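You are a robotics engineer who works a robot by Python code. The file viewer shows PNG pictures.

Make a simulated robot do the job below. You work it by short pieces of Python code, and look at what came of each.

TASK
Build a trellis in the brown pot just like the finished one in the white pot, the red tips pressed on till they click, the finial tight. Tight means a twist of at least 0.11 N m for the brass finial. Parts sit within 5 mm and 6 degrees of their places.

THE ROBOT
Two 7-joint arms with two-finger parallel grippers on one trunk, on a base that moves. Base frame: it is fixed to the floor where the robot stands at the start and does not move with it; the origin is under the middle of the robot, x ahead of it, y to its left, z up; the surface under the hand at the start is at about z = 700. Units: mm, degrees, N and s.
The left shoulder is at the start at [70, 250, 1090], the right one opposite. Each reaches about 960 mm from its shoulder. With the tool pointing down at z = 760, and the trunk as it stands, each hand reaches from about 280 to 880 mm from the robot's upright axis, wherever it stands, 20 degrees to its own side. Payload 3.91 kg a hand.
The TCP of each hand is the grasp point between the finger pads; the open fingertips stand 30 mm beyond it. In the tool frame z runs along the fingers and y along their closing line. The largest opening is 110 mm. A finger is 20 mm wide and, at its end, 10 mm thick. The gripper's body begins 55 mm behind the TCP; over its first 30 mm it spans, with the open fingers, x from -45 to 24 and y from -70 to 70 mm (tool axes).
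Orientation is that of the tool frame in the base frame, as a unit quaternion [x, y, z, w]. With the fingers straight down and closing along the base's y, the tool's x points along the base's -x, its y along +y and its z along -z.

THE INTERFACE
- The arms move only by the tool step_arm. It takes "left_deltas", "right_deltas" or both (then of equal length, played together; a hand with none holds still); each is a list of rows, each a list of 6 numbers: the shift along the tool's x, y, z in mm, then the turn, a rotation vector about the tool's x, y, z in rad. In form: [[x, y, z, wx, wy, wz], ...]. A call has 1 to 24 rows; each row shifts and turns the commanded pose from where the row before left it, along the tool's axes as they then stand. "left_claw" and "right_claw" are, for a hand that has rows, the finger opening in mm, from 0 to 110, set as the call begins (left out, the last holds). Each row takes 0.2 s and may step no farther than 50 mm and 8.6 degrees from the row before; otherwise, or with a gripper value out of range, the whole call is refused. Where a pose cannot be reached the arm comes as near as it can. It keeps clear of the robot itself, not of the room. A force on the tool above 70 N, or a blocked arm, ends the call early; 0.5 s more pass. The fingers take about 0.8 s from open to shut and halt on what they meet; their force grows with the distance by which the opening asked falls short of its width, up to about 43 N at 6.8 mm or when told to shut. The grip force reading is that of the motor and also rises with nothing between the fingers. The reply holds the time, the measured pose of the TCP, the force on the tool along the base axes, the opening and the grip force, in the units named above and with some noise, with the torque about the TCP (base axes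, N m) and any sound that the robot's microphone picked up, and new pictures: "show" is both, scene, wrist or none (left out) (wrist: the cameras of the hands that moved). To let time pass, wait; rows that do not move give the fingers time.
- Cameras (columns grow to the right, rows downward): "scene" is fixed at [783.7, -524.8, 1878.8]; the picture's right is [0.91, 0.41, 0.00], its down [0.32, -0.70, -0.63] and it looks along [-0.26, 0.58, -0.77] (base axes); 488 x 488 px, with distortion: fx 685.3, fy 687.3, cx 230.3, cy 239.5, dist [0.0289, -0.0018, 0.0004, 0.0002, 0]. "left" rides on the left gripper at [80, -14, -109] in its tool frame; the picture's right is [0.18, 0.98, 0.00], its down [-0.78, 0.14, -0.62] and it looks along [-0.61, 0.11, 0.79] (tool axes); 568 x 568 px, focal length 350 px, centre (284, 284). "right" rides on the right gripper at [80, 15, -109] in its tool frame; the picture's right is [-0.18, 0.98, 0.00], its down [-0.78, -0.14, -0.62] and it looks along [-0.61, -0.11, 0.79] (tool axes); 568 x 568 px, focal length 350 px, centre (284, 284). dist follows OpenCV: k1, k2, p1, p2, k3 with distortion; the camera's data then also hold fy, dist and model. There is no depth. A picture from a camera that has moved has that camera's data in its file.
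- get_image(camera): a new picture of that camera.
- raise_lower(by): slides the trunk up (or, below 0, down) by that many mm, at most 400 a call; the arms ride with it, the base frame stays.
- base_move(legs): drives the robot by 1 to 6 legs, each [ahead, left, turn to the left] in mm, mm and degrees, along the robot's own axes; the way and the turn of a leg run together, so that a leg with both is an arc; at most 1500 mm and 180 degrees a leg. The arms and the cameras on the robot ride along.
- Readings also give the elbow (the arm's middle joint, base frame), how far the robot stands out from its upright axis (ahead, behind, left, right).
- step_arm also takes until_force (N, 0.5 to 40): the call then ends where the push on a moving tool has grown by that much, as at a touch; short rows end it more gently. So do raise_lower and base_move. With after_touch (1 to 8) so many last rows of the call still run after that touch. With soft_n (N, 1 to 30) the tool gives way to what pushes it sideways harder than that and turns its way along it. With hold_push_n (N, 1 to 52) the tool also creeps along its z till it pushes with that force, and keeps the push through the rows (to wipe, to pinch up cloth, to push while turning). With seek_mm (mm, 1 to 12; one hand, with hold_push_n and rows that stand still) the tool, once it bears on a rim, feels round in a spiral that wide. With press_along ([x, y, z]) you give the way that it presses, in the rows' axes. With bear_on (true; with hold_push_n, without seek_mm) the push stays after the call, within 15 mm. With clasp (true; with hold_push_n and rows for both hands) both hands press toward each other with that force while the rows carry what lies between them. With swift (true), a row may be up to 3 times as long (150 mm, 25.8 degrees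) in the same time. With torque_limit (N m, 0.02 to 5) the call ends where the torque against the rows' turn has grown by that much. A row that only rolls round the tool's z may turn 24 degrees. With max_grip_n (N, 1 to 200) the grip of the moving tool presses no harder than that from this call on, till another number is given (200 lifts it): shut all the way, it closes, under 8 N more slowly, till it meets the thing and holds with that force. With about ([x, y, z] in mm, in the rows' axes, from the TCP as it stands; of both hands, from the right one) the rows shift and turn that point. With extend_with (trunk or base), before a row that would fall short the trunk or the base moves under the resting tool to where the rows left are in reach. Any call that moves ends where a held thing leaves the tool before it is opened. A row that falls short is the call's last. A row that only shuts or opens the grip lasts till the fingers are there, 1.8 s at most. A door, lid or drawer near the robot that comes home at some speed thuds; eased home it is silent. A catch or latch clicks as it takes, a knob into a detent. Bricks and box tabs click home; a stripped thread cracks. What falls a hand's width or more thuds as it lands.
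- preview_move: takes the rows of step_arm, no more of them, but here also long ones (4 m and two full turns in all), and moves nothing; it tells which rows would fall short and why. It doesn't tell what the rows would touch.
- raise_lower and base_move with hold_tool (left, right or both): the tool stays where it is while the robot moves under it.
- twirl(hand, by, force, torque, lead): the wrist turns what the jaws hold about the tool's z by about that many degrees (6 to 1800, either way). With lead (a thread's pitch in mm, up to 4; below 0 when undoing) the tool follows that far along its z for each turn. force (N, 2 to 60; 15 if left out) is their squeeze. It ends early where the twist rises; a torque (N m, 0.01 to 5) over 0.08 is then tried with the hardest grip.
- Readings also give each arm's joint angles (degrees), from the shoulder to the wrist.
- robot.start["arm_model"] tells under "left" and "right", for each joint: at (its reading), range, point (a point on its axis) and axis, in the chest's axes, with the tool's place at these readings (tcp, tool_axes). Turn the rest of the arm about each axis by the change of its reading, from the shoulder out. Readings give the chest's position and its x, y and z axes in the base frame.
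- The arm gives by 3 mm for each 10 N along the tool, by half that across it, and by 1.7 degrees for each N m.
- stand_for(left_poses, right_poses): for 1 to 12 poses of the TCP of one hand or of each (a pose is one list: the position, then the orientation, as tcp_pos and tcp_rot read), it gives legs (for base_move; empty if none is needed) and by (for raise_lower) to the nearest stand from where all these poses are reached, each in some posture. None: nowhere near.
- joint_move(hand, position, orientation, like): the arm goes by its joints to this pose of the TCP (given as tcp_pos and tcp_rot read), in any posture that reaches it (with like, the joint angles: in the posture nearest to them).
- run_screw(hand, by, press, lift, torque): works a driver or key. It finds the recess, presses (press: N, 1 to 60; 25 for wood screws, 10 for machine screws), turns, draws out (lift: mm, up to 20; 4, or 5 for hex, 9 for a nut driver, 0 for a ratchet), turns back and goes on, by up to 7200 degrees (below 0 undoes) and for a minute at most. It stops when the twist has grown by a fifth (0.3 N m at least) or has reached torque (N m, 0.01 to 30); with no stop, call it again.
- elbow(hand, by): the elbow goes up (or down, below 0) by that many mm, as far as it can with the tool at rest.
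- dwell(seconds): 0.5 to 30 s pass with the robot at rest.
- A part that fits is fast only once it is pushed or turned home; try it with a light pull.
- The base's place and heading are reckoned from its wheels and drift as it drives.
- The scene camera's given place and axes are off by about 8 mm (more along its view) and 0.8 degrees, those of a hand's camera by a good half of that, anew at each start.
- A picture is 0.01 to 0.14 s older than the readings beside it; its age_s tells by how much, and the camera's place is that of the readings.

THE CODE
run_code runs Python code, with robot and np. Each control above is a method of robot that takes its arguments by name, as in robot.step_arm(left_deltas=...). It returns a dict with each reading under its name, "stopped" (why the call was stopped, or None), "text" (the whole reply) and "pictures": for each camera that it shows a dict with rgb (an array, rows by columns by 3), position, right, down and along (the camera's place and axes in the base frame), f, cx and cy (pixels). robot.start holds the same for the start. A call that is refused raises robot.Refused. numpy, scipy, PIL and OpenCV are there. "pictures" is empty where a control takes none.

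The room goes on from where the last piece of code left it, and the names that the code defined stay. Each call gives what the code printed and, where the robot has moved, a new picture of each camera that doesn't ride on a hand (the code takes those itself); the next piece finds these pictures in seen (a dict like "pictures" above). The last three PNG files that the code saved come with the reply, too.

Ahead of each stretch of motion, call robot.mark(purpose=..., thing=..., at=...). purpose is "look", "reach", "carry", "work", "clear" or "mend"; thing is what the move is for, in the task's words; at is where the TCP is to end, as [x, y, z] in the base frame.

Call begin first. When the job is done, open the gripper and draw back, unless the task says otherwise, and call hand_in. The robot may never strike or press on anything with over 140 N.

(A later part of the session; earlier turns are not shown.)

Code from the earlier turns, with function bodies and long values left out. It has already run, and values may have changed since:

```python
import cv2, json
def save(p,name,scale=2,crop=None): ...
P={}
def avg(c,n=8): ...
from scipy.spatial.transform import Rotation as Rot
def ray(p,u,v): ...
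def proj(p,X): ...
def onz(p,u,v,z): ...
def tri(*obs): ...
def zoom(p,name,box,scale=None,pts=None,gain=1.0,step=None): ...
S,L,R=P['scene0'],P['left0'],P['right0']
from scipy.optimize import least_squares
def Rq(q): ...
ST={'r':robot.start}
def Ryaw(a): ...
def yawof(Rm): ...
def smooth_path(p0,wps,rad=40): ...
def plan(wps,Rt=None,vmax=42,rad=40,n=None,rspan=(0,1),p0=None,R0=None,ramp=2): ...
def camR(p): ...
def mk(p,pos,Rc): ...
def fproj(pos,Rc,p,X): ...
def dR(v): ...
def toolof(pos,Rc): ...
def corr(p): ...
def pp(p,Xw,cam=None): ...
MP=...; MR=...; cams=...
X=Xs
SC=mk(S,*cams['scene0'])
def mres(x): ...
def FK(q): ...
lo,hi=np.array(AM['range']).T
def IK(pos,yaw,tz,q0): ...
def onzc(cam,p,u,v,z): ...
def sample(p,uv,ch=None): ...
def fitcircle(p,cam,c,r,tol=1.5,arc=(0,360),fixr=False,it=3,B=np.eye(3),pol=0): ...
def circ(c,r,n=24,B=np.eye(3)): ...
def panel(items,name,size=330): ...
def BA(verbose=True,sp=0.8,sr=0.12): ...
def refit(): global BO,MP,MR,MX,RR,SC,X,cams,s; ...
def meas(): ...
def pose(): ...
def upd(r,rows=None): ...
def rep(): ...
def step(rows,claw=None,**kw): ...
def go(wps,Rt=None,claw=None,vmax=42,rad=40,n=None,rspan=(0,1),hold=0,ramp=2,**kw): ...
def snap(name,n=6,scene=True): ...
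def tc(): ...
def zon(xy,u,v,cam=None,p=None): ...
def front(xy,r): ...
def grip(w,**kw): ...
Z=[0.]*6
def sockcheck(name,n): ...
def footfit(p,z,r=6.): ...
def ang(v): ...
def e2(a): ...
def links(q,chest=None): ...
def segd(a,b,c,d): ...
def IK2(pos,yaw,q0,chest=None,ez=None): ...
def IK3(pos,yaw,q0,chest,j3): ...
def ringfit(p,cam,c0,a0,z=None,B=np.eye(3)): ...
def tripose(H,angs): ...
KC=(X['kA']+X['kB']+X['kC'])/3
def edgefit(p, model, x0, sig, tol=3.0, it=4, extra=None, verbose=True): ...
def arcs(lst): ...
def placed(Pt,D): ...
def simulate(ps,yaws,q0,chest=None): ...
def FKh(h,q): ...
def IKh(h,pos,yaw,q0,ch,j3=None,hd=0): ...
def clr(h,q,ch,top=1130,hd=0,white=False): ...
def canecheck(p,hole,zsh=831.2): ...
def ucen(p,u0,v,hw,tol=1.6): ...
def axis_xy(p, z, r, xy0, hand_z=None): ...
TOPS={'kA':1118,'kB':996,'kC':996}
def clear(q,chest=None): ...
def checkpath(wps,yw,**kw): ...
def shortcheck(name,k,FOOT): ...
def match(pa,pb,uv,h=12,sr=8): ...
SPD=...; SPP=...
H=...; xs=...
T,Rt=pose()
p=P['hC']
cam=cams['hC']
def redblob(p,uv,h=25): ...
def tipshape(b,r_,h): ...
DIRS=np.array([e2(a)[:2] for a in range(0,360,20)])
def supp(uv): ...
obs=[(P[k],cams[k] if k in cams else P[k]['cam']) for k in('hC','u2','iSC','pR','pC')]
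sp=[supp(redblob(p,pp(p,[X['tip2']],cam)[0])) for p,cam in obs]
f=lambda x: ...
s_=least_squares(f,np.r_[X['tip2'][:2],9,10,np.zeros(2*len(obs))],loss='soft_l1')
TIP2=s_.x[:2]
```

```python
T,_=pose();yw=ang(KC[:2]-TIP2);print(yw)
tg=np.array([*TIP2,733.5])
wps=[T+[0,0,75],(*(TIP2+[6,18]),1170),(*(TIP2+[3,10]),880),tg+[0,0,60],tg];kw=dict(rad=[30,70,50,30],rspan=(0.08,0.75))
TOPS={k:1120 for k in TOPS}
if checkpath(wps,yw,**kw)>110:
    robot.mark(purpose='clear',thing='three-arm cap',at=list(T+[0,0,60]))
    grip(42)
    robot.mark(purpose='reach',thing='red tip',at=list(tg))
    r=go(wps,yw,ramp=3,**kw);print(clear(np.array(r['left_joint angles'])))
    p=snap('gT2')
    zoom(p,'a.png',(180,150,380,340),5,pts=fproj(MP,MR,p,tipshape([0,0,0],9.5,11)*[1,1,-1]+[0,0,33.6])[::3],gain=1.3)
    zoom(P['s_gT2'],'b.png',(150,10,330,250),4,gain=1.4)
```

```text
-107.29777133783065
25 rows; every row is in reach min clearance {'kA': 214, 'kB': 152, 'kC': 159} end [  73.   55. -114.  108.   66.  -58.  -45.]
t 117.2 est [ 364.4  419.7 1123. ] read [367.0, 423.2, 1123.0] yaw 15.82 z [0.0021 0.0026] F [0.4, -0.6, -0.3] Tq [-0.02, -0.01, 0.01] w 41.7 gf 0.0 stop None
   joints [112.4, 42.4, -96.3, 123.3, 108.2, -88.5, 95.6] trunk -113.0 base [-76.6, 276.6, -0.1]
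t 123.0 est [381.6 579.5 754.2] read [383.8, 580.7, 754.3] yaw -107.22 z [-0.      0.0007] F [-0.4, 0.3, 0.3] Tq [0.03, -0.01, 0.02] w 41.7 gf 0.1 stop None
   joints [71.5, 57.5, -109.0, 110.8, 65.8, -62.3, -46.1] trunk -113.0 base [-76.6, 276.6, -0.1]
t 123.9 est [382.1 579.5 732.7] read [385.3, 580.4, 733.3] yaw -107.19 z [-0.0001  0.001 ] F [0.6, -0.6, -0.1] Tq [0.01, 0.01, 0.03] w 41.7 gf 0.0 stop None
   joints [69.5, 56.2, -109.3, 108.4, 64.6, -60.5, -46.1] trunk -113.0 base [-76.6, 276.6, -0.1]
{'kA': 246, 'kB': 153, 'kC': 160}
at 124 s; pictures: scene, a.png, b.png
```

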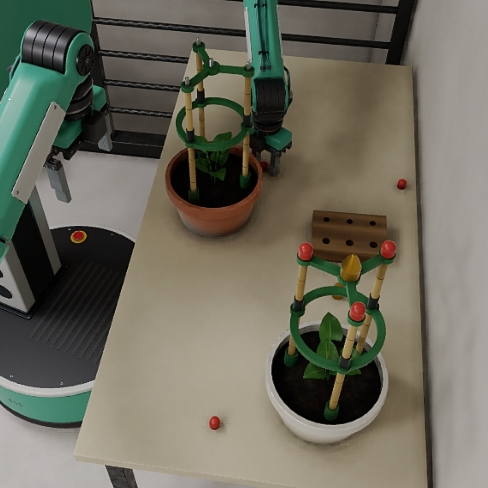

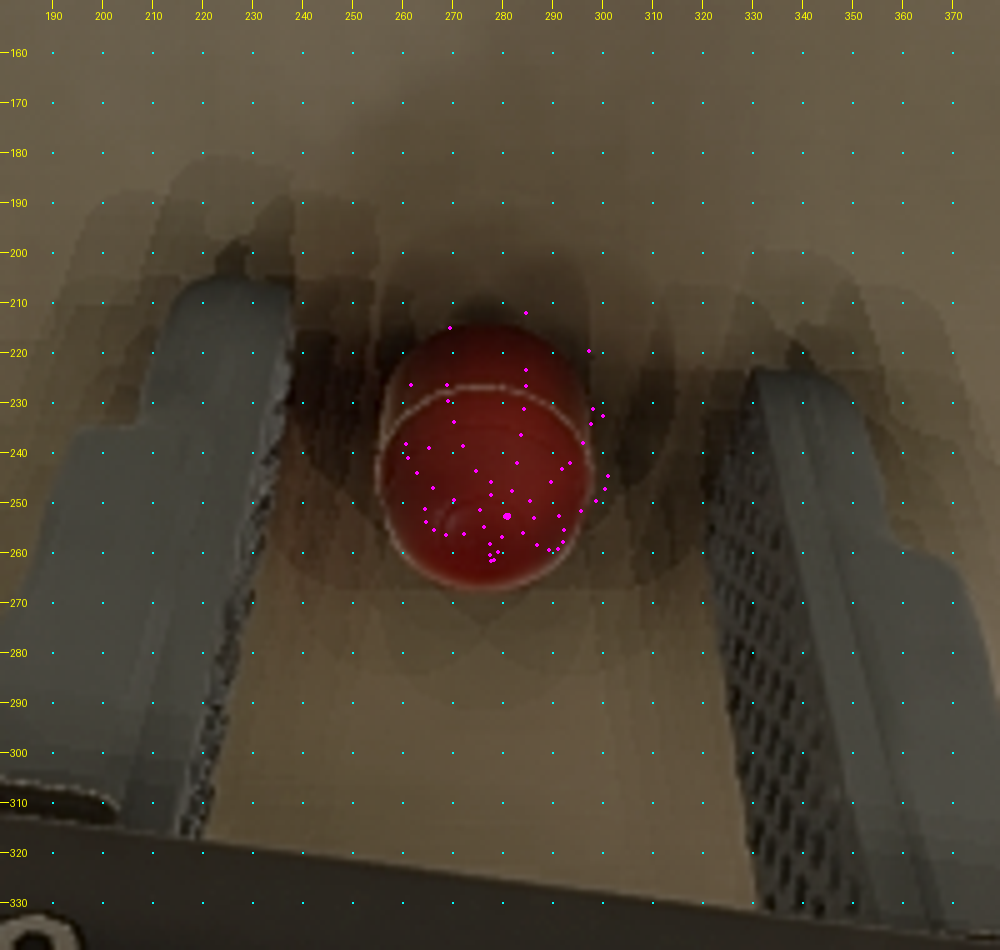

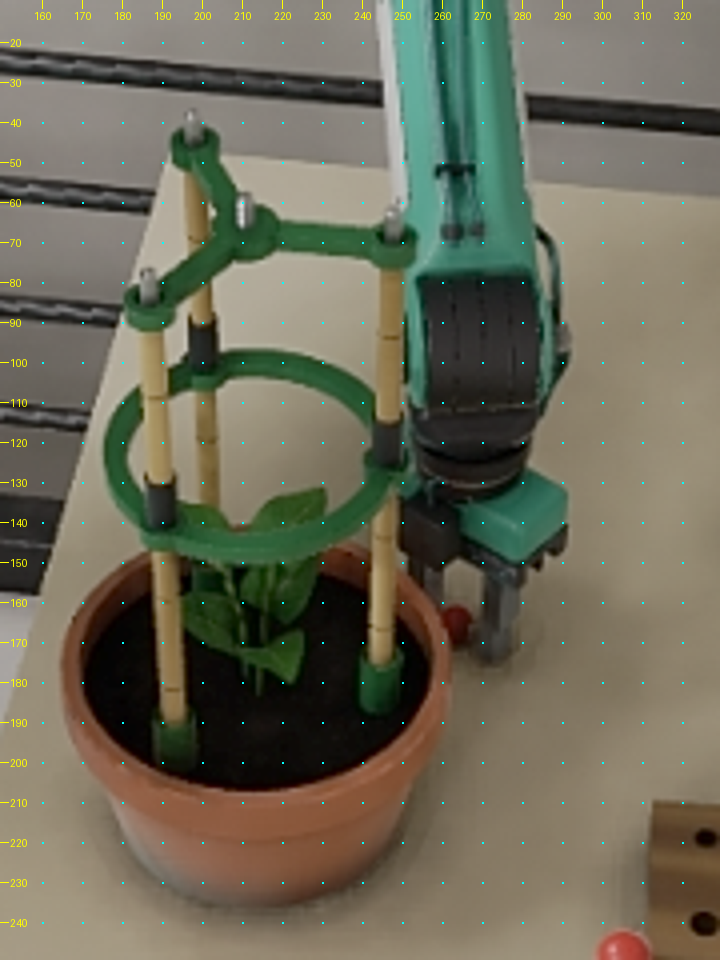

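```python
def go(wps,Rt=None,claw=None,vmax=42,rad=40,n=None,rspan=(0,1),hold=0,ramp=2,**kw):
    rows,ps=plan(wps,Rt,vmax,rad,n,rspan,ramp=ramp)
    while len(rows)>24 and vmax<49: vmax+=1;rows,ps=plan(wps,Rt,vmax,rad,n,rspan,ramp=ramp)
    rows+= [[0.]*6]*hold
    while rows:
        r=step(rows[:24],claw,**kw); rows=rows[24:]
        if r['stopped']: break
    return r
step([[-0.6,-1.9,0,0,0,0],Z,Z,Z],0)
T,_=pose();FOOT=T[2]-699.9
p=snap('gT2c',scene=False)
tg=np.array([*X['kC'][:2],1116+18+FOOT])
wps=[T+[2,6,150],T+[2,6,460],tg+[0,0,25],tg];kw=dict(rad=[30,70,20])
if 15<ST['r']['left_grip_width']<21 and checkpath(wps,yw,**kw)>110:
    robot.mark(purpose='carry',thing='red tip',at=[*tg[:2],1100+FOOT])
    r=go(wps,yw,**kw)
    p=snap('pT2')
    def tipcheck(p,k,FOOT):
        T,Rt=p['eT'],p['eR']
        c,r_,e=fitcircle(p,tc(),[0,0,FOOT],9.5,tol=2,arc=(-65,65),fixr=True,it=5)
        b,r2,e2_=fitcircle(p,p['cam'],[*X[k][:2],1100.4],7.2,fixr=True,tol=2.5,arc=(yawof(Rt)+80,yawof(Rt)+280),pol=1,it=5);bt=Rt.T@(b-T)
        print('tip base',c.round(2),round(e,2),'eye',bt.round(2),round(e2_,2),(b-X[k]).round(1),'move',(bt-c).round(2))
        zoom(p,'a.png',(235,155,330,275),8,pts=np.r_[fproj(MP,MR,p,circ(c,9.5)),pp(p,np.r_[circ(b,7.2),circ(b,12),circ(b+[0,0,13],4,12)],p['cam'])],gain=1.5)
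        return bt-c
    d=tipcheck(p,'kC',FOOT)
    zoom(P['s_pT2'],'b.png',(165,0,275,110),8,gain=1.4)
```

```text
t 124.8 est [380.2 579.8 732.8] read [382.6, 582.3, 733.0] yaw -107.18 z [-0.0005  0.0007] F [-0.2, 0.1, 0.2] Tq [0.0, 0.0, -0.01] w 18.6 gf 43.1 stop None
   joints [69.4, 56.4, -109.3, 108.7, 64.5, -60.5, -46.0] trunk -113.0 base [-76.6, 276.6, -0.1]
17 rows; every row is in reach min clearance {'kA': 246, 'kB': 152, 'kC': 158} end [113.  51. -85. 135. 117. -95. -21.]
t 128.8 est [ 280.   458.1 1167.7] read [281.9, 460.9, 1168.6] yaw -107.46 z [-0.     -0.0002] F [0.1, 0.3, 0.6] Tq [0.01, -0.02, 0.0] w 18.6 gf 43.4 stop None
   joints [114.0, 50.7, -85.0, 134.9, 117.3, -95.5, -21.5] trunk -113.0 base [-76.6, 276.6, -0.1]
tip base [-0.44  0.26 32.86] 0.09 eye [-7.000e-01  2.000e-02  6.729e+01] 0.08 [-4.000e-01  1.000e-01  2.721e+02] move [-0.26 -0.25 34.44]
at 129 s; pictures: scene, a.png, b.png
```

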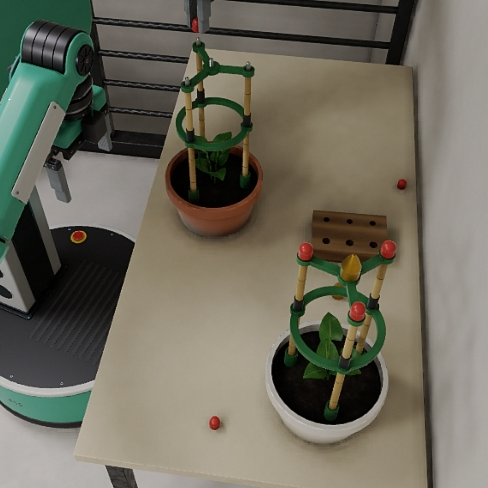

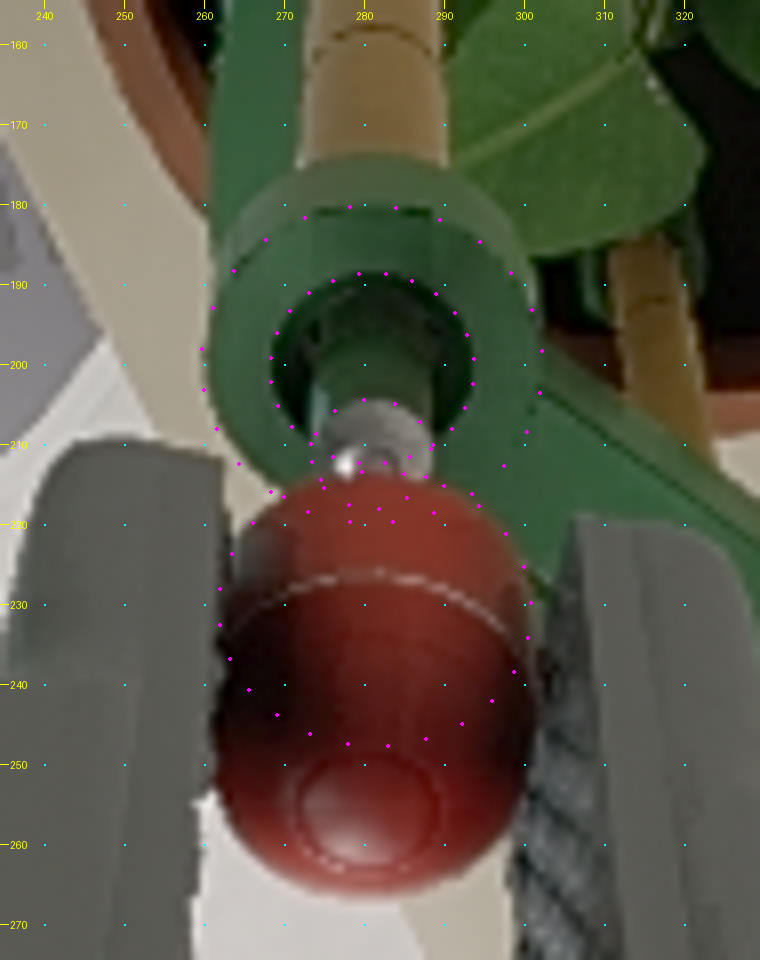

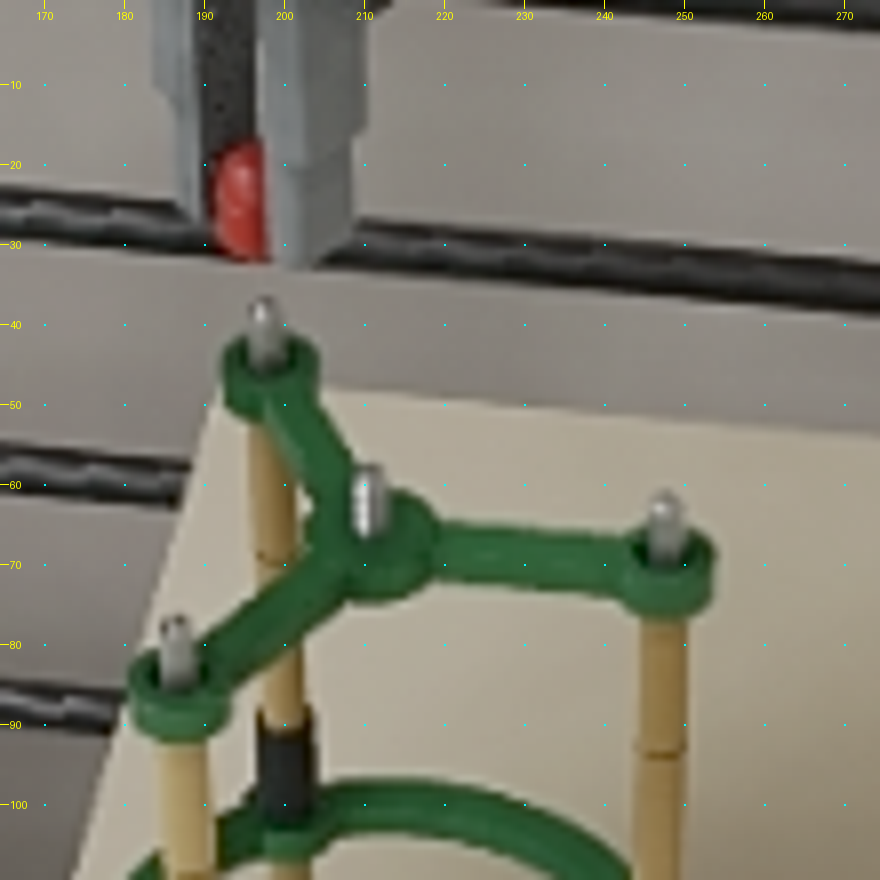

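```python
robot.mark(purpose='work',thing='red tip pressed on',at=[*X['kC'][:2],1100+FOOT])
r=step([[-0.25,-0.1,6,0,0,0]]+[[0,0,5,0,0,0]]*4+[[0,0,2.5,0,0,0]]*8,until_force=25)
T,_=pose();print('tip base z',T[2]-FOOT)
p=snap('iT2')
zoom(p,'a.png',(235,155,330,275),8,gain=1.5)
zoom(P['s_iT2'],'b.png',(165,0,275,110),8,gain=1.4)
```

```text
t 131.9 est [ 279.7  458.3 1136.1] read [281.9, 460.3, 1136.4] yaw -107.67 z [ 0.0063 -0.0041] F [-0.5, 0.2, 3.8] Tq [0.03, -0.01, 0.01] w 18.6 gf 43.3 stop stopped in row 13 (left hand): the force on the tool changed by as much as was asked; the commanded pose now lies on the row's line, as far along as the tool got
   joints [111.7, 51.2, -87.7, 137.0, 112.9, -92.8, -20.9] trunk -112.0 base [-76.5, 276.6, -0.1]
   | heard: snap
   | stopped in row 13 (left hand): the force on the tool changed by as much as was asked; the commanded pose now lies on the row's line, as far along as the tool got
tip base z 1103.2829563085234
at 132 s; pictures: scene, a.png, b.png
```

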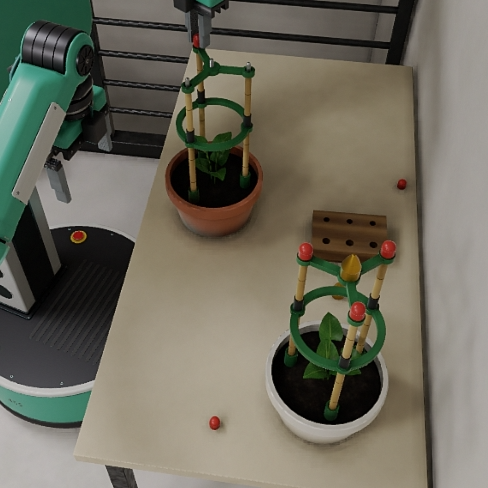

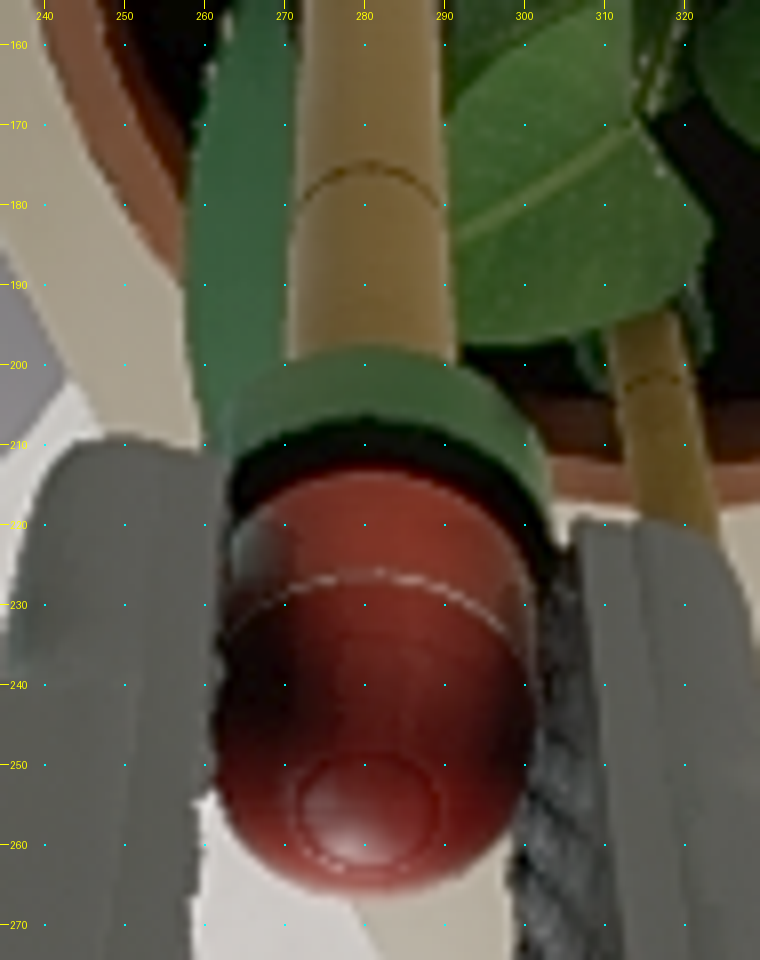

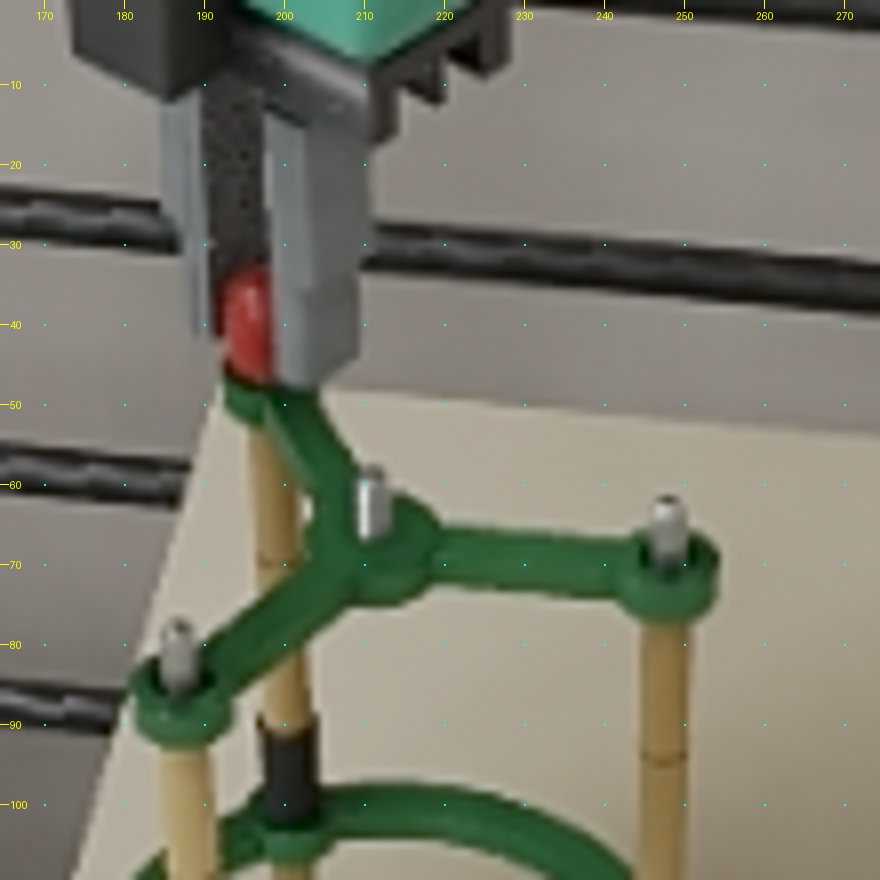

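```python
robot.mark(purpose='work',thing='red tip, light pull',at=list(pose()[0]+[0,0,4]))
r=step([[0,0,-2,0,0,0]]*2+[Z],until_force=3)
p=snap('uT2')
panel([(P['iT2'],(281,215),45,None),(p,(281,215),45,None),(P['s_iT2'],(200,72),45,None),(P['s_uT2'],(200,72),45,None)],'a.png',450)
```

```text
t 132.6 est [ 279.3  458.1 1139.8] read [281.0, 458.8, 1138.7] yaw -107.68 z [ 0.0058 -0.0037] F [-0.2, 0.1, -0.9] Tq [0.01, -0.04, 0.02] w 18.6 gf 43.1 stop None
   joints [111.9, 51.2, -87.4, 137.0, 113.4, -93.0, -20.8] trunk -112.0 base [-76.6, 276.6, -0.1]
at 133 s; pictures: scene, t.png, a.png
```

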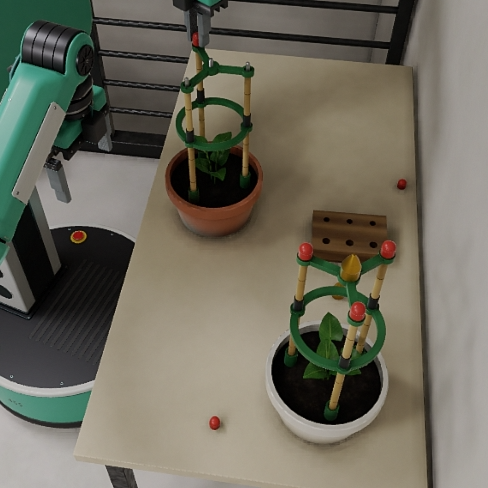

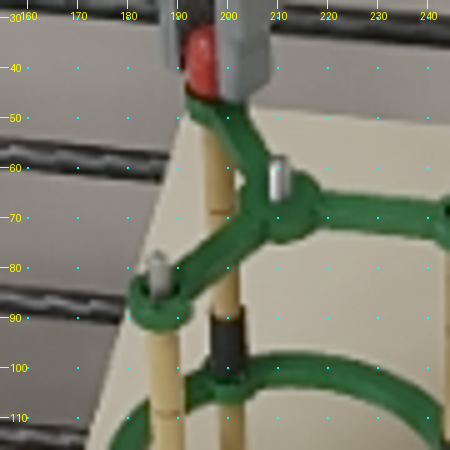

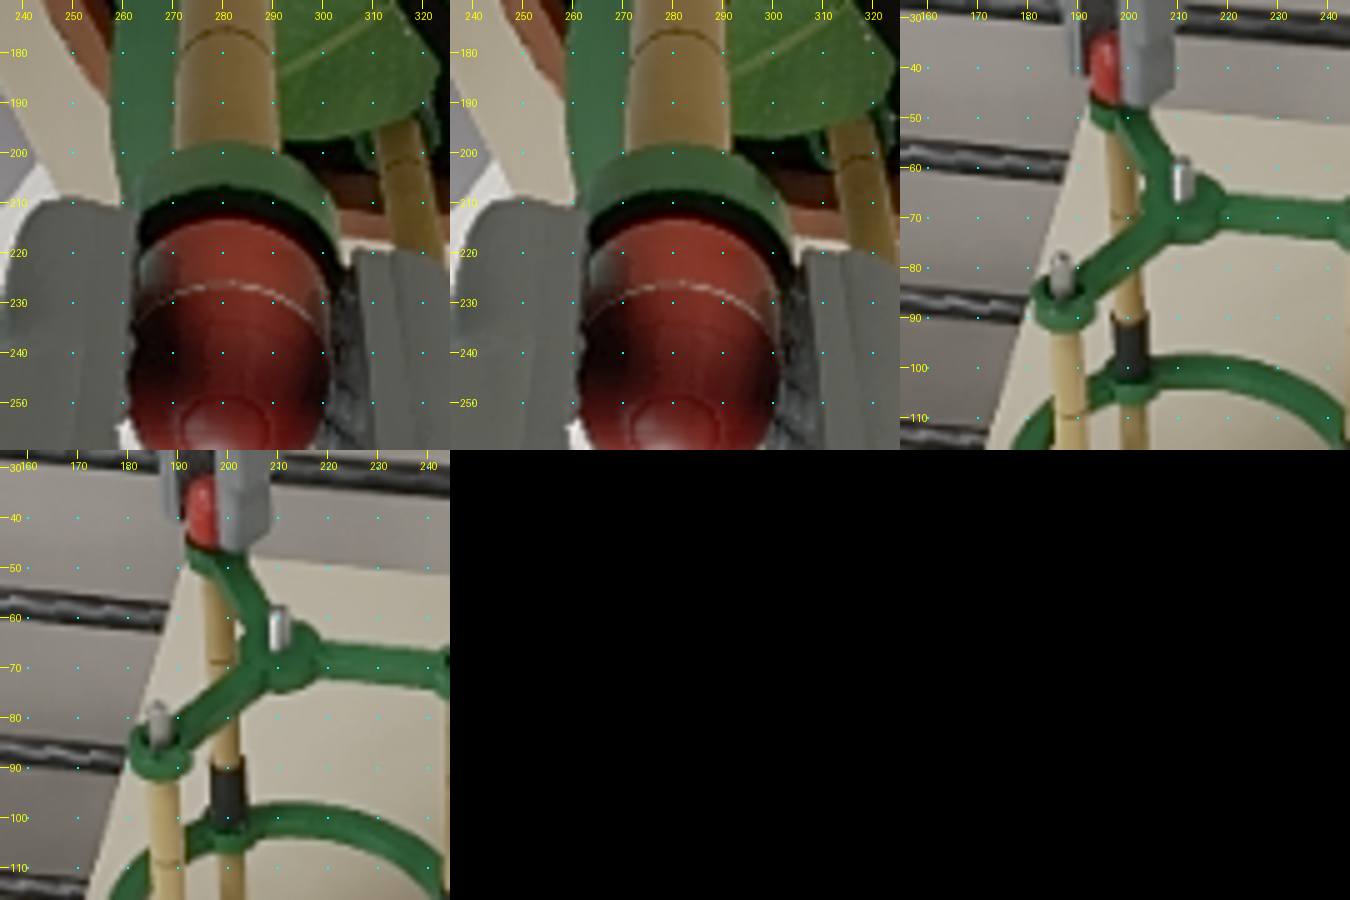

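```python
RCAM=mk(R,*cams['right0']);LCAM=mk(L,*cams['left0'])
e1,e2p=onz(LCAM,142,269.3,700),onz(LCAM,450,246.3,700);d=(e2p-e1);NW=np.array([d[1],-d[0],0])/np.linalg.norm(d);print(e1,e2p,NW,'edge',e1@NW,'tip3',X['tip3']@NW)
for uv in[(5,356),(45,340),(155,306),(200,288)]: w=onz(RCAM,*uv,0);print(w.round(),(w@NW).round())
zoom(R,'a.png',(0,260,270,380),4,gain=1.0)
zoom(P['scene0'],'b.png',(370,0,488,200),5,gain=1.3)
save(P['pS'],'c.png',2)
```

```text
[825.71270049 331.85978489 700.        ] [673.77428893 876.24334021 700.        ] [0.96318832 0.26882756 0.        ] edge 884.5298865192777 tip3 850.1756531403528
[ 1373. -1554.     0.] 905.0
[ 1300. -1288.     0.] 906.0
[1182. -683.    0.] 954.0
[1117. -456.    0.] 953.0
at 133 s; pictures: a.png, b.png, c.png
```

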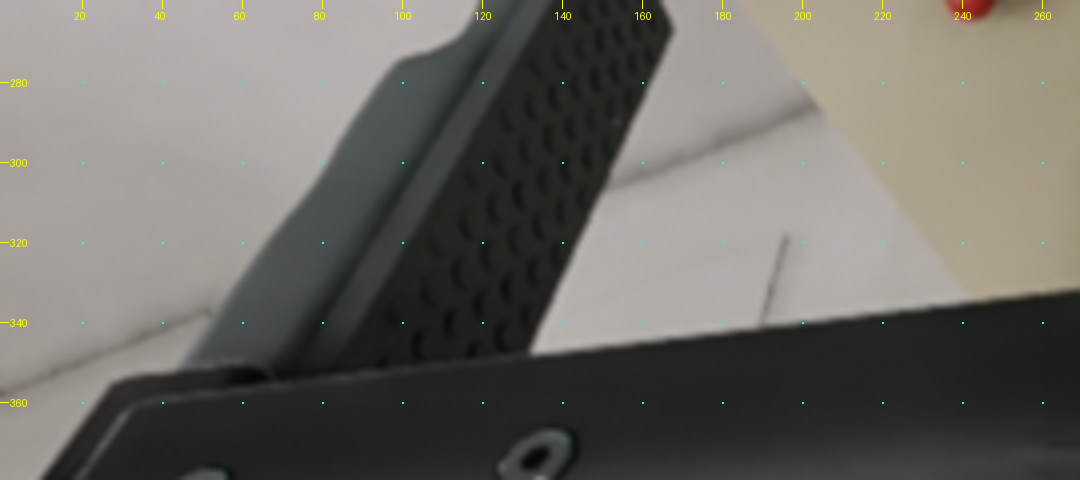

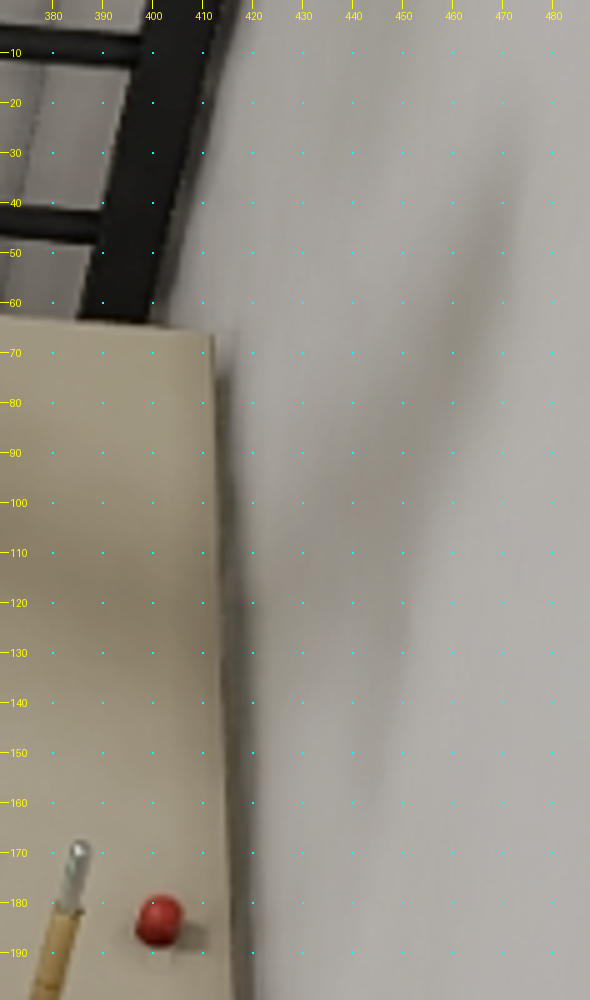

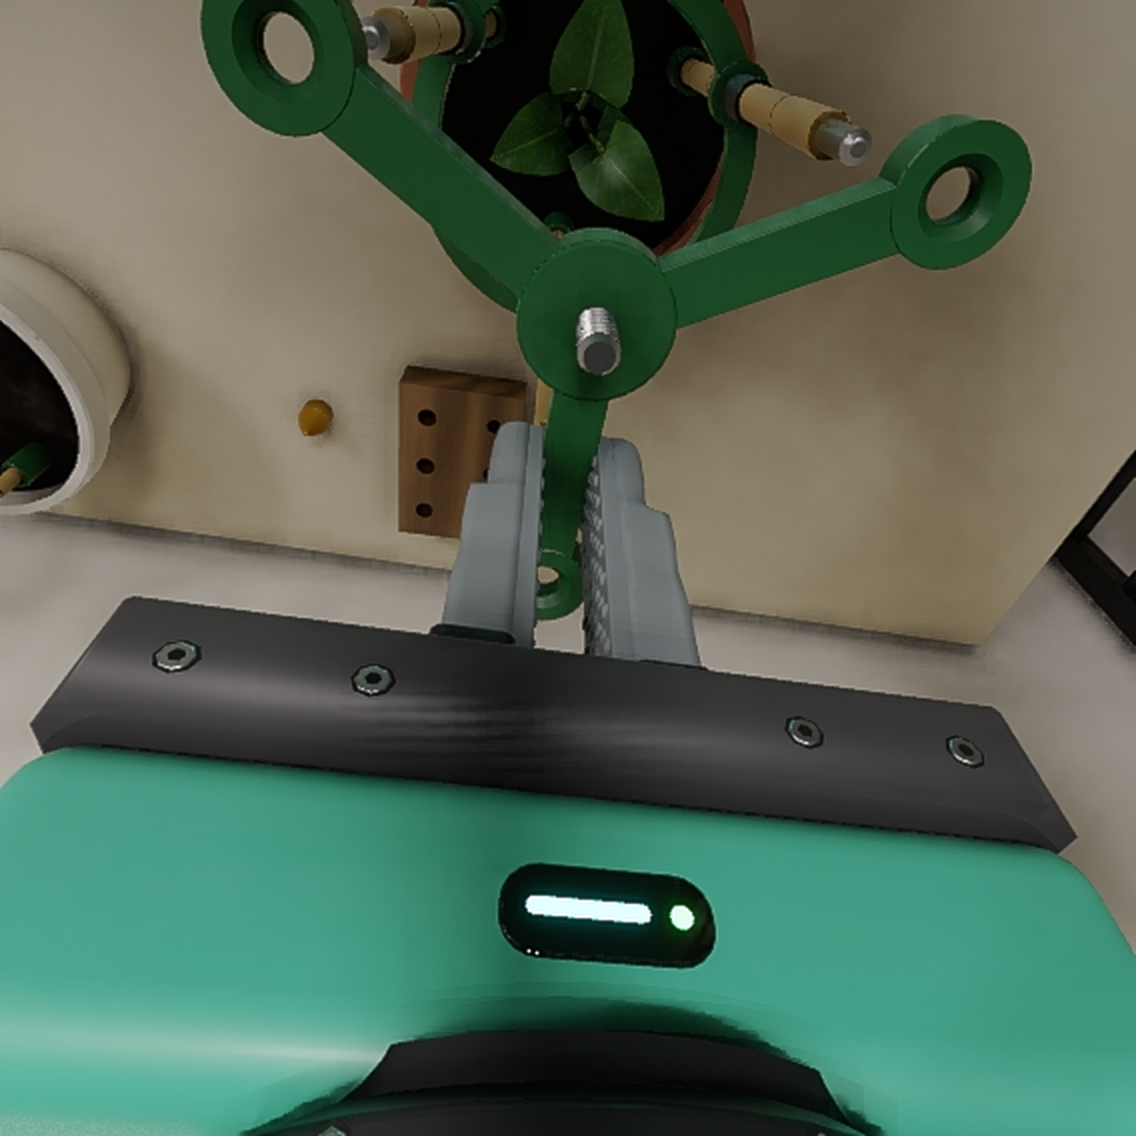

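```python
for uv in[(378.3,15),(375.5,30),(371.5,55)]: w=onz(SC,*uv,0);print(w.round(),(w@NW).round())
zoom(P['scene0'],'a.png',(330,0,430,80),10,gain=1.5)
r=ST['r'];CH=np.array(r['chest position']);q=np.array(r['left_joint angles']);qR=np.array(r['right_joint angles']);print(CH,r['right_tcp_pos'],qR)
for dz in(0,-60,-90,-120):
    ch=CH+[0,0,dz];q2,e=IKh('left',(700,654,733),15.6,q,ch,-100);q3,e3=IKh('right',(660,303,735),15,qR,ch,-95)
    print(dz,q2.round(),e,clr('left',q2,ch),'| R',q3.round(),e3,clr('right',q3,ch),clr('right',q3,ch,1140,white=True))
```

```text
[ 263. 2387.    0.] 895.0
[ 285. 2266.    0.] 883.0
[ 322. 2077.    0.] 868.0
[ -75.2  279.3 1201. ] [276.3, 67.0, 1152.5] [ 82.5  49.  -51.2 137.4 -67.8 115.6 -88.3]
0 [  69.   12. -100.    6.  103.  -68.    9.] 0.6 [237, 169, 120] | R [  68.  -18.  -95.    6.  -95.   69. -169.] 1.6 [175, 228, 292] [312, 210, 210]
-60 [  75.   24. -100.   31.   97.  -70.   22.] 0.0 [291, 244, 174] | R [  73.   -7.  -95.   29.  -96.   74. -157.] 0.0 [243, 263, 357] [290, 203, 178]
-90 [  78.   27. -100.   36.   96.  -72.   25.] 0.0 [300, 258, 184] | R [  76.   -5.  -95.   35.  -95.   77. -154.] 0.0 [257, 269, 366] [283, 201, 170]
-120 [  80.   29. -100.   40.   96.  -74.   27.] 0.0 [307, 267, 191] | R [  78.   -3.  -95.   39.  -94.   78. -152.] 0.0 [266, 273, 372] [278, 199, 164]
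at 133 s; pictures: a.png
```

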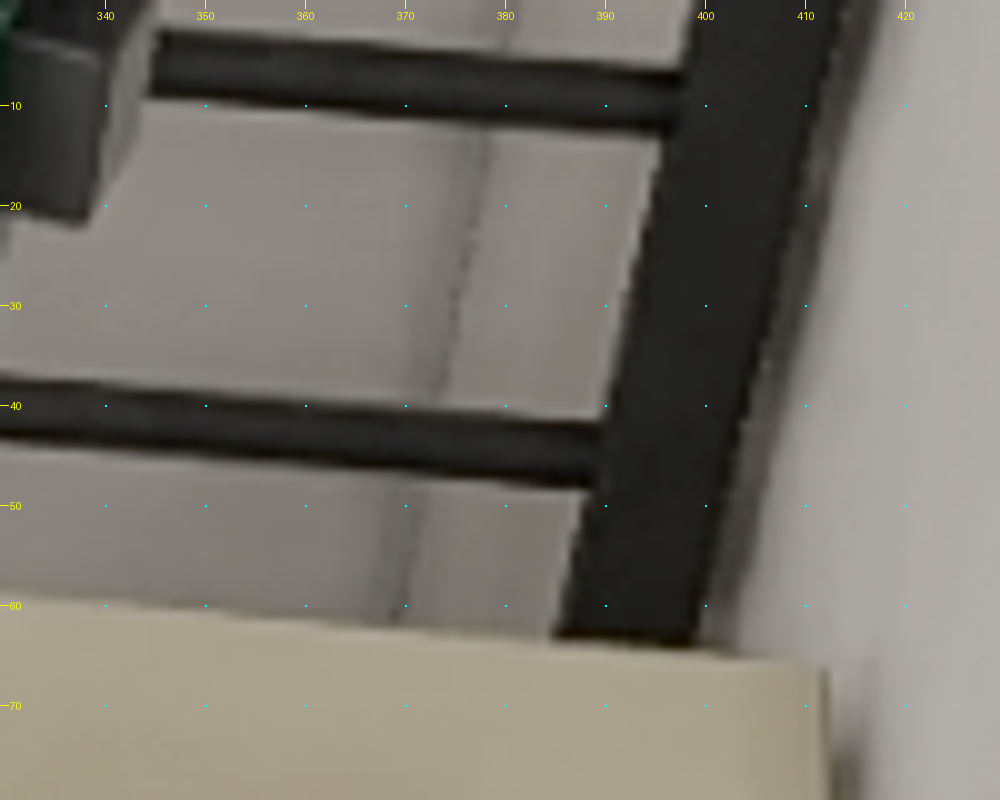

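```python
TW=np.array([-NW[1],NW[0],0]);print([(onz(SC,*uv,0)@TW).round() for uv in[(110,153),(158,158)]])
ph=mk(P['pS'],*P['pS']['cam'])
for t_ in(1140,1165,1190):
    out=[]
    for pc,uv in[(SC,(399,60)),(SC,(412,5)),(SC,(386,60)),(ph,(524,281)),(ph,(567,327))]:
        o,d=ray(pc,*uv);w=o+d*(t_-o@TW)/(d@TW);out.append((round(w@NW),round(w[2])))
    print(t_,out)
```

```text
[np.float64(1142.0), np.float64(1142.0)]
1140 [(881, 545), (881, 738), (841, 541), (891, 470), (886, 671)]
1165 [(884, 527), (885, 723), (844, 523), (906, 445), (901, 652)]
1190 [(888, 509), (889, 707), (847, 505), (921, 420), (916, 633)]
at 133 s; pictures: none, as the robot has not moved
```

```python
def Rtilt(yw,th): return Ryaw(yw)@dR([0,-th,0])
R3=Rtilt(15.6,18);print('tool z',R3[:,2].round(3),'tool x',R3[:,0].round(3))
BASE3=np.array([4.14,0,33.5])
tg=np.array([*X['tip3'][:2],699.9])-R3@BASE3;print(tg,'corner z',(tg+R3@[10,0,30])[2],'box to wall',888-(tg+R3@[-45,0,-55])@NW)
def IK2(pos,yaw,q0,chest=None,ez=None):
    Rt=Ryaw(yaw) if np.isscalar(yaw) else yaw
    def f(q):
        pts,t=links(q,chest);R_=FK(q)[1]
        return np.r_[t-pos,200*Rot.from_matrix(R_.T@Rt).as_rotvec(),0.02*(q-q0)]
    s=least_squares(f,np.clip(q0,lo+1.1,hi-1.1),bounds=(lo+1,hi-1));return s.x,np.abs(s.fun[:6]).max().round(1)
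def checkpath(wps,Rt,**kw):
    rows,ps=plan(wps,Rt,**kw);q=np.array(ST['r']['left_joint angles']);Rs=[pose()[1]]
    for w in rows: Rs.append(Rs[-1]@Rot.from_rotvec(w[3:]).as_matrix())
    qs=simulate(ps,Rs,q);cl=[clear(x) for x in qs]
    m={n:min(c[n] for c in cl) for n in TOPS};pv=robot.preview_move(left_deltas=rows[:24])['text']
    wall=min(888-max((p_+R_@v)@NW for v in([-45,70,-55],[-45,-70,-55],[-60,0,-190],[110,0,-116],[-10,30,30],[-10,-30,30])) for p_,R_ in zip(ps,Rs))
    print(len(rows),'rows;',pv,'min clearance',m,'wall',round(wall),'end',qs[-1].round());return min(m.values()) if 'every row' in pv and wall>12 else 0
T,_=pose();up=np.array([0,0,1.])
wps=[T+[0,0,60],(470,560,1185),tg-40*NW+150*up,tg+50*up,tg];kw=dict(rad=[25,80,60,25],rspan=(0.06,0.8),vmax=45)
assert R3[:,2]@NW>0.3
if checkpath(wps,R3,**kw)>110:
    robot.mark(purpose='work',thing='red tip, set back',at=list(T-[0,0,4]))
    step([[0,0,2,0,0,0],[0,0,1.7,0,0,0]])
    robot.mark(purpose='clear',thing='red tip',at=list(T+[0,0,50]))
    grip(42)
    robot.mark(purpose='reach',thing='second red tip',at=list(tg))
    r=go(wps,R3,**kw);print(clear(np.array(r['left_joint angles'])))
    p=snap('gT3')
    def tipfit(p,xy0,cam=None):
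        cam=cam or p['cam'];s0=supp(redblob(p,pp(p,[[*xy0,710]],cam)[0],45))
        s_=least_squares(lambda x:supp(pp(p,tipshape([x[0],x[1],699.9],x[2],11),cam))-s0,[*xy0,9.6],loss='soft_l1');print('tip',s_.x.round(2),np.abs(s_.fun).mean().round(2));return np.array([*s_.x[:2],699.9])
    b=tipfit(p,X['tip3'][:2]);print('in tool',p['eR'].T@(b-p['eT']))
    zoom(p,'a.png',(180,150,380,340),5,pts=pp(p,np.r_[circ(b,9.5),circ(b+[0,0,11],9.5)],p['cam']),gain=1.3)
    zoom(P['s_gT3'],'b.png',(160,0,488,250),3,gain=1.4)
```

```text
tool z [ 0.298  0.083 -0.951] tool x [-0.916 -0.256 -0.309]
[693.88418511 652.53656868 733.03972365] corner z 701.4178582199959 box to wall 18.437433740024403
23 rows; every row is in reach min clearance {'kA': 242, 'kB': 237, 'kC': 208} wall 18 end [  71.   32. -102.   50.   79.  -48.   42.]
t 133.4 est [ 279.   458.1 1136.2] read [280.6, 460.5, 1137.6] yaw -107.67 z [ 0.0054 -0.0034] F [0.8, 0.6, 1.3] Tq [0.01, 0.04, -0.01] w 18.6 gf 42.9 stop None
   joints [111.6, 51.3, -87.5, 137.1, 113.0, -92.9, -20.8] trunk -112.0 base [-76.6, 276.6, -0.1]
t 134.6 est [ 279.   458.2 1135.9] read [281.0, 460.6, 1136.4] yaw -107.67 z [ 0.0044 -0.0033] F [0.0, 0.2, 0.2] Tq [0.03, 0.02, 0.02] w 41.7 gf 0.0 stop None
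   joints [111.5, 51.3, -87.6, 137.2, 112.9, -92.8, -20.8] trunk -112.0 base [-76.6, 276.6, -0.1]
t 139.5 est [692.8 653.4 732.4] read [693.5, 656.2, 732.3] yaw 15.60 z [0.2959 0.0874] F [-0.4, -0.8, -0.1] Tq [0.02, 0.01, 0.01] w 41.7 gf 0.2 stop None
   joints [71.2, 32.7, -102.6, 50.6, 77.8, -48.4, 42.8] trunk -112.0 base [-76.6, 276.6, -0.1]
{'kA': 325, 'kB': 278, 'kC': 211}
tip [699.91 652.99   9.85] 0.21
in tool [ 3.58455317 -2.49596542 32.99800086]
at 140 s; pictures: scene, a.png, b.png
```

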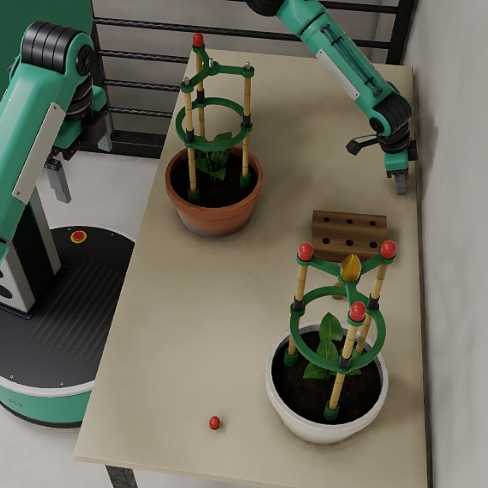

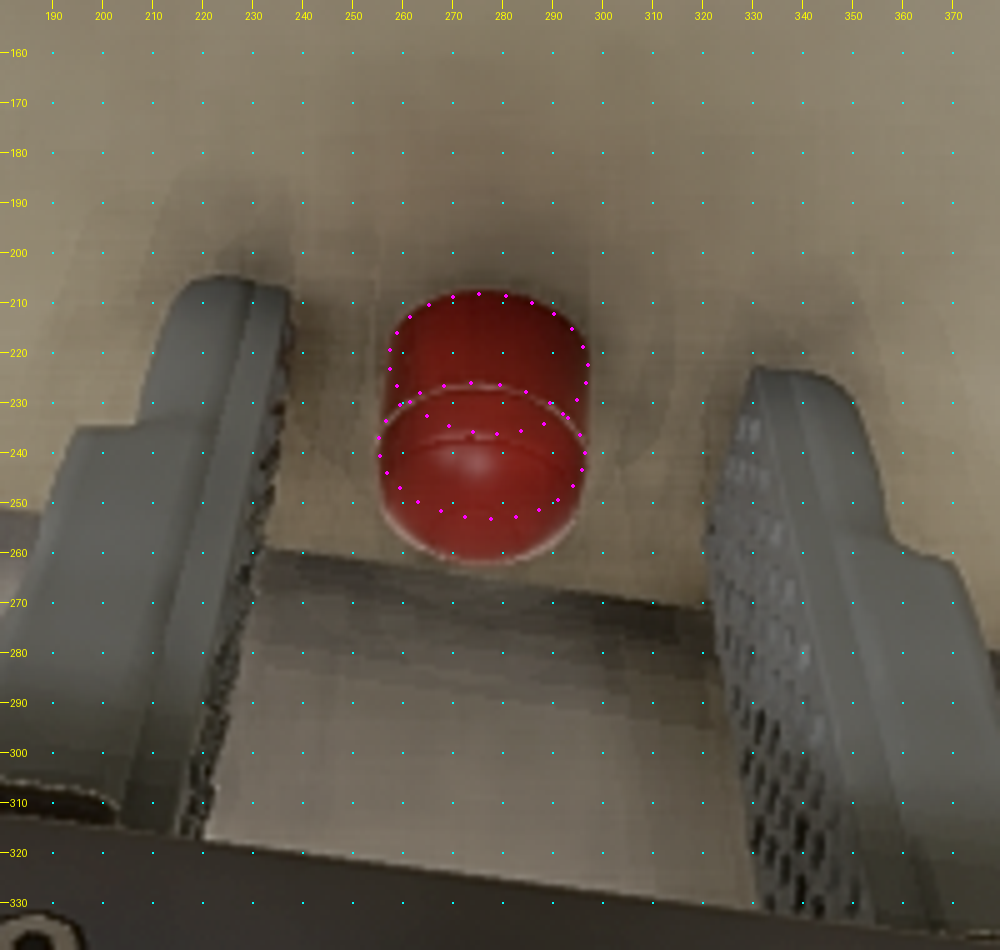

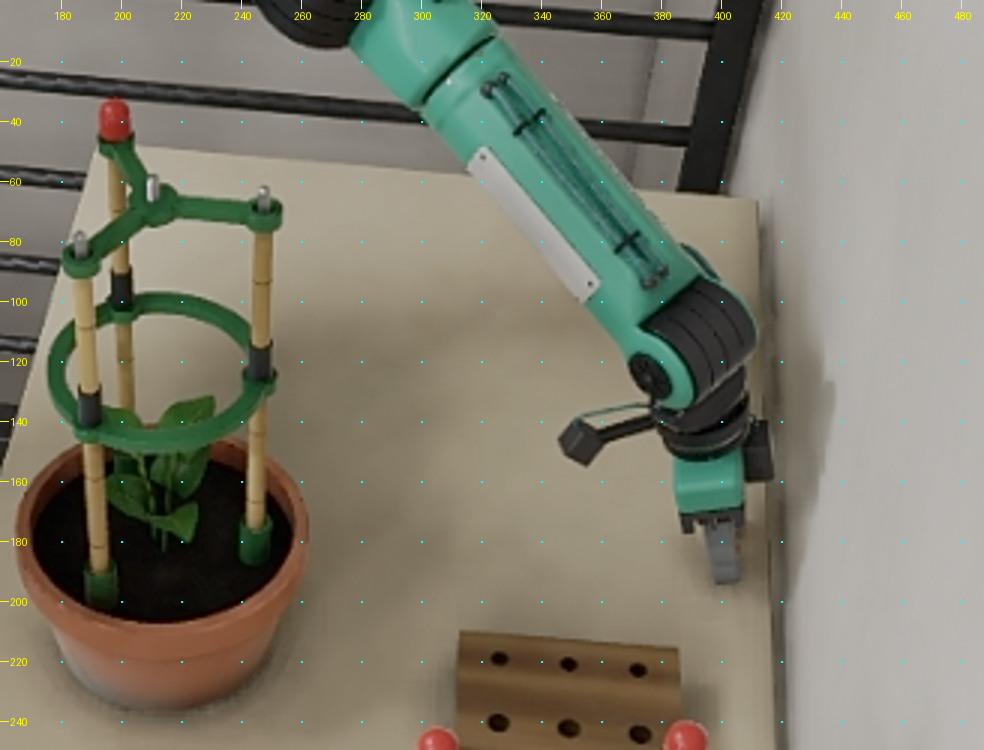

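```python
step([[0,-2.4,0,0,0,0],Z,Z,Z],0)
p=snap('gT3c',scene=False);T,Rg=pose()
def heldtip(p,b0,Rg):
    # fit the base's near edge and the seam ring of a held tip; b0 in tool, Rg = tool orientation at the grasp
    upT=Rg.T@[0,0,1.];ex=np.array([1.,0,0]);ex=ex-upT*(ex@upT);ex/=np.linalg.norm(ex);B=np.c_[ex,np.cross(-upT,ex),-upT]
    c,r_,e=fitcircle(p,tc(),b0,9.5,tol=2,arc=(-60,60),fixr=True,it=5,B=B);print('held base',c.round(2),round(e,2));return c,B
b3,B3=heldtip(p,np.array([3.6,0,33.0]),Rg)
tg=np.array([*X['kB'][:2],1116+14])-R3@b3
wps=[T+[0,0,40],T-40*NW+[0,0,200],(590,540,1185),tg+[0,0,25],tg];kw=dict(rad=[20,60,80,20])
if 15<ST['r']['left_grip_width']<21 and checkpath(wps,R3,**kw)>110:
    robot.mark(purpose='carry',thing='second red tip',at=list(tg-[0,0,29]))
    r=go(wps,R3,**kw)
    p=snap('pT3')
    def tipcheck2(p,k,b0,Rg):
        T,Rt=p['eT'],p['eR'];c,B=heldtip(p,b0,Rg);cw=T+Rt@c
        b,r2,e2_=fitcircle(p,p['cam'],[*X[k][:2],1100.4],7.2,fixr=True,tol=2.5,arc=(yawof(Rt)+80,yawof(Rt)+280),pol=1,it=5)
        print('tip base world',cw.round(2),'eye',b.round(2),round(e2_,2),'move',(b-cw).round(2),'axis',(Rt@B[:,2]).round(3))
        u=pp(p,[b+[0,0,15]],p['cam'])[0]
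        zoom(p,'a.png',(235,u[1]-55,330,u[1]+75),8,pts=np.r_[fproj(MP,MR,p,circ(c,9.5,B=B)),pp(p,np.r_[circ(b,7.2),circ(b,12),circ(b+[0,0,13],4,12)],p['cam'])],gain=1.5)
        return b-cw,cw,b
    d,cw,b=tipcheck2(p,'kB',b3,Rg)
    zoom(P['s_pT3'],'b.png',(225,30,275,90),16,pts=proj(SC,np.r_[circ(cw,9.5,12),circ(b,12,12),[b+[0,0,13]]]),gain=1.4)
```

```text
t 140.4 est [693.  651.4 732. ] read [695.4, 653.9, 730.8] yaw 15.58 z [0.2956 0.0868] F [-0.3, -0.1, 1.4] Tq [-0.02, -0.02, 0.02] w 19.0 gf 42.7 stop None
   joints [71.1, 32.5, -102.4, 50.3, 78.0, -48.4, 42.6] trunk -112.0 base [-76.6, 276.5, -0.1]
held base [ 2.9   0.15 33.23] 0.07
20 rows; every row is in reach min clearance {'kA': 234, 'kB': 232, 'kC': 208} wall 20 end [114.  41. -91. 126.  95. -94.  99.]
t 144.9 est [ 387.9  426.4 1162.5] read [391.0, 427.6, 1162.5] yaw 15.57 z [0.2965 0.0842] F [-0.5, -0.3, -0.5] Tq [-0.02, 0.04, 0.0] w 19.0 gf 43.0 stop None
   joints [114.9, 41.5, -92.1, 125.8, 95.8, -93.9, 99.0] trunk -112.0 base [-76.5, 276.6, -0.1]
held base [ 2.86  0.12 33.24] 0.07
tip base world [ 395.13  428.58 1130.  ] eye [ 393.2   428.08 1100.4 ] 0.07 move [ -1.93  -0.5  -29.6 ] axis [ 0.001 -0.003 -1.   ]
at 145 s; pictures: scene, a.png, b.png
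```

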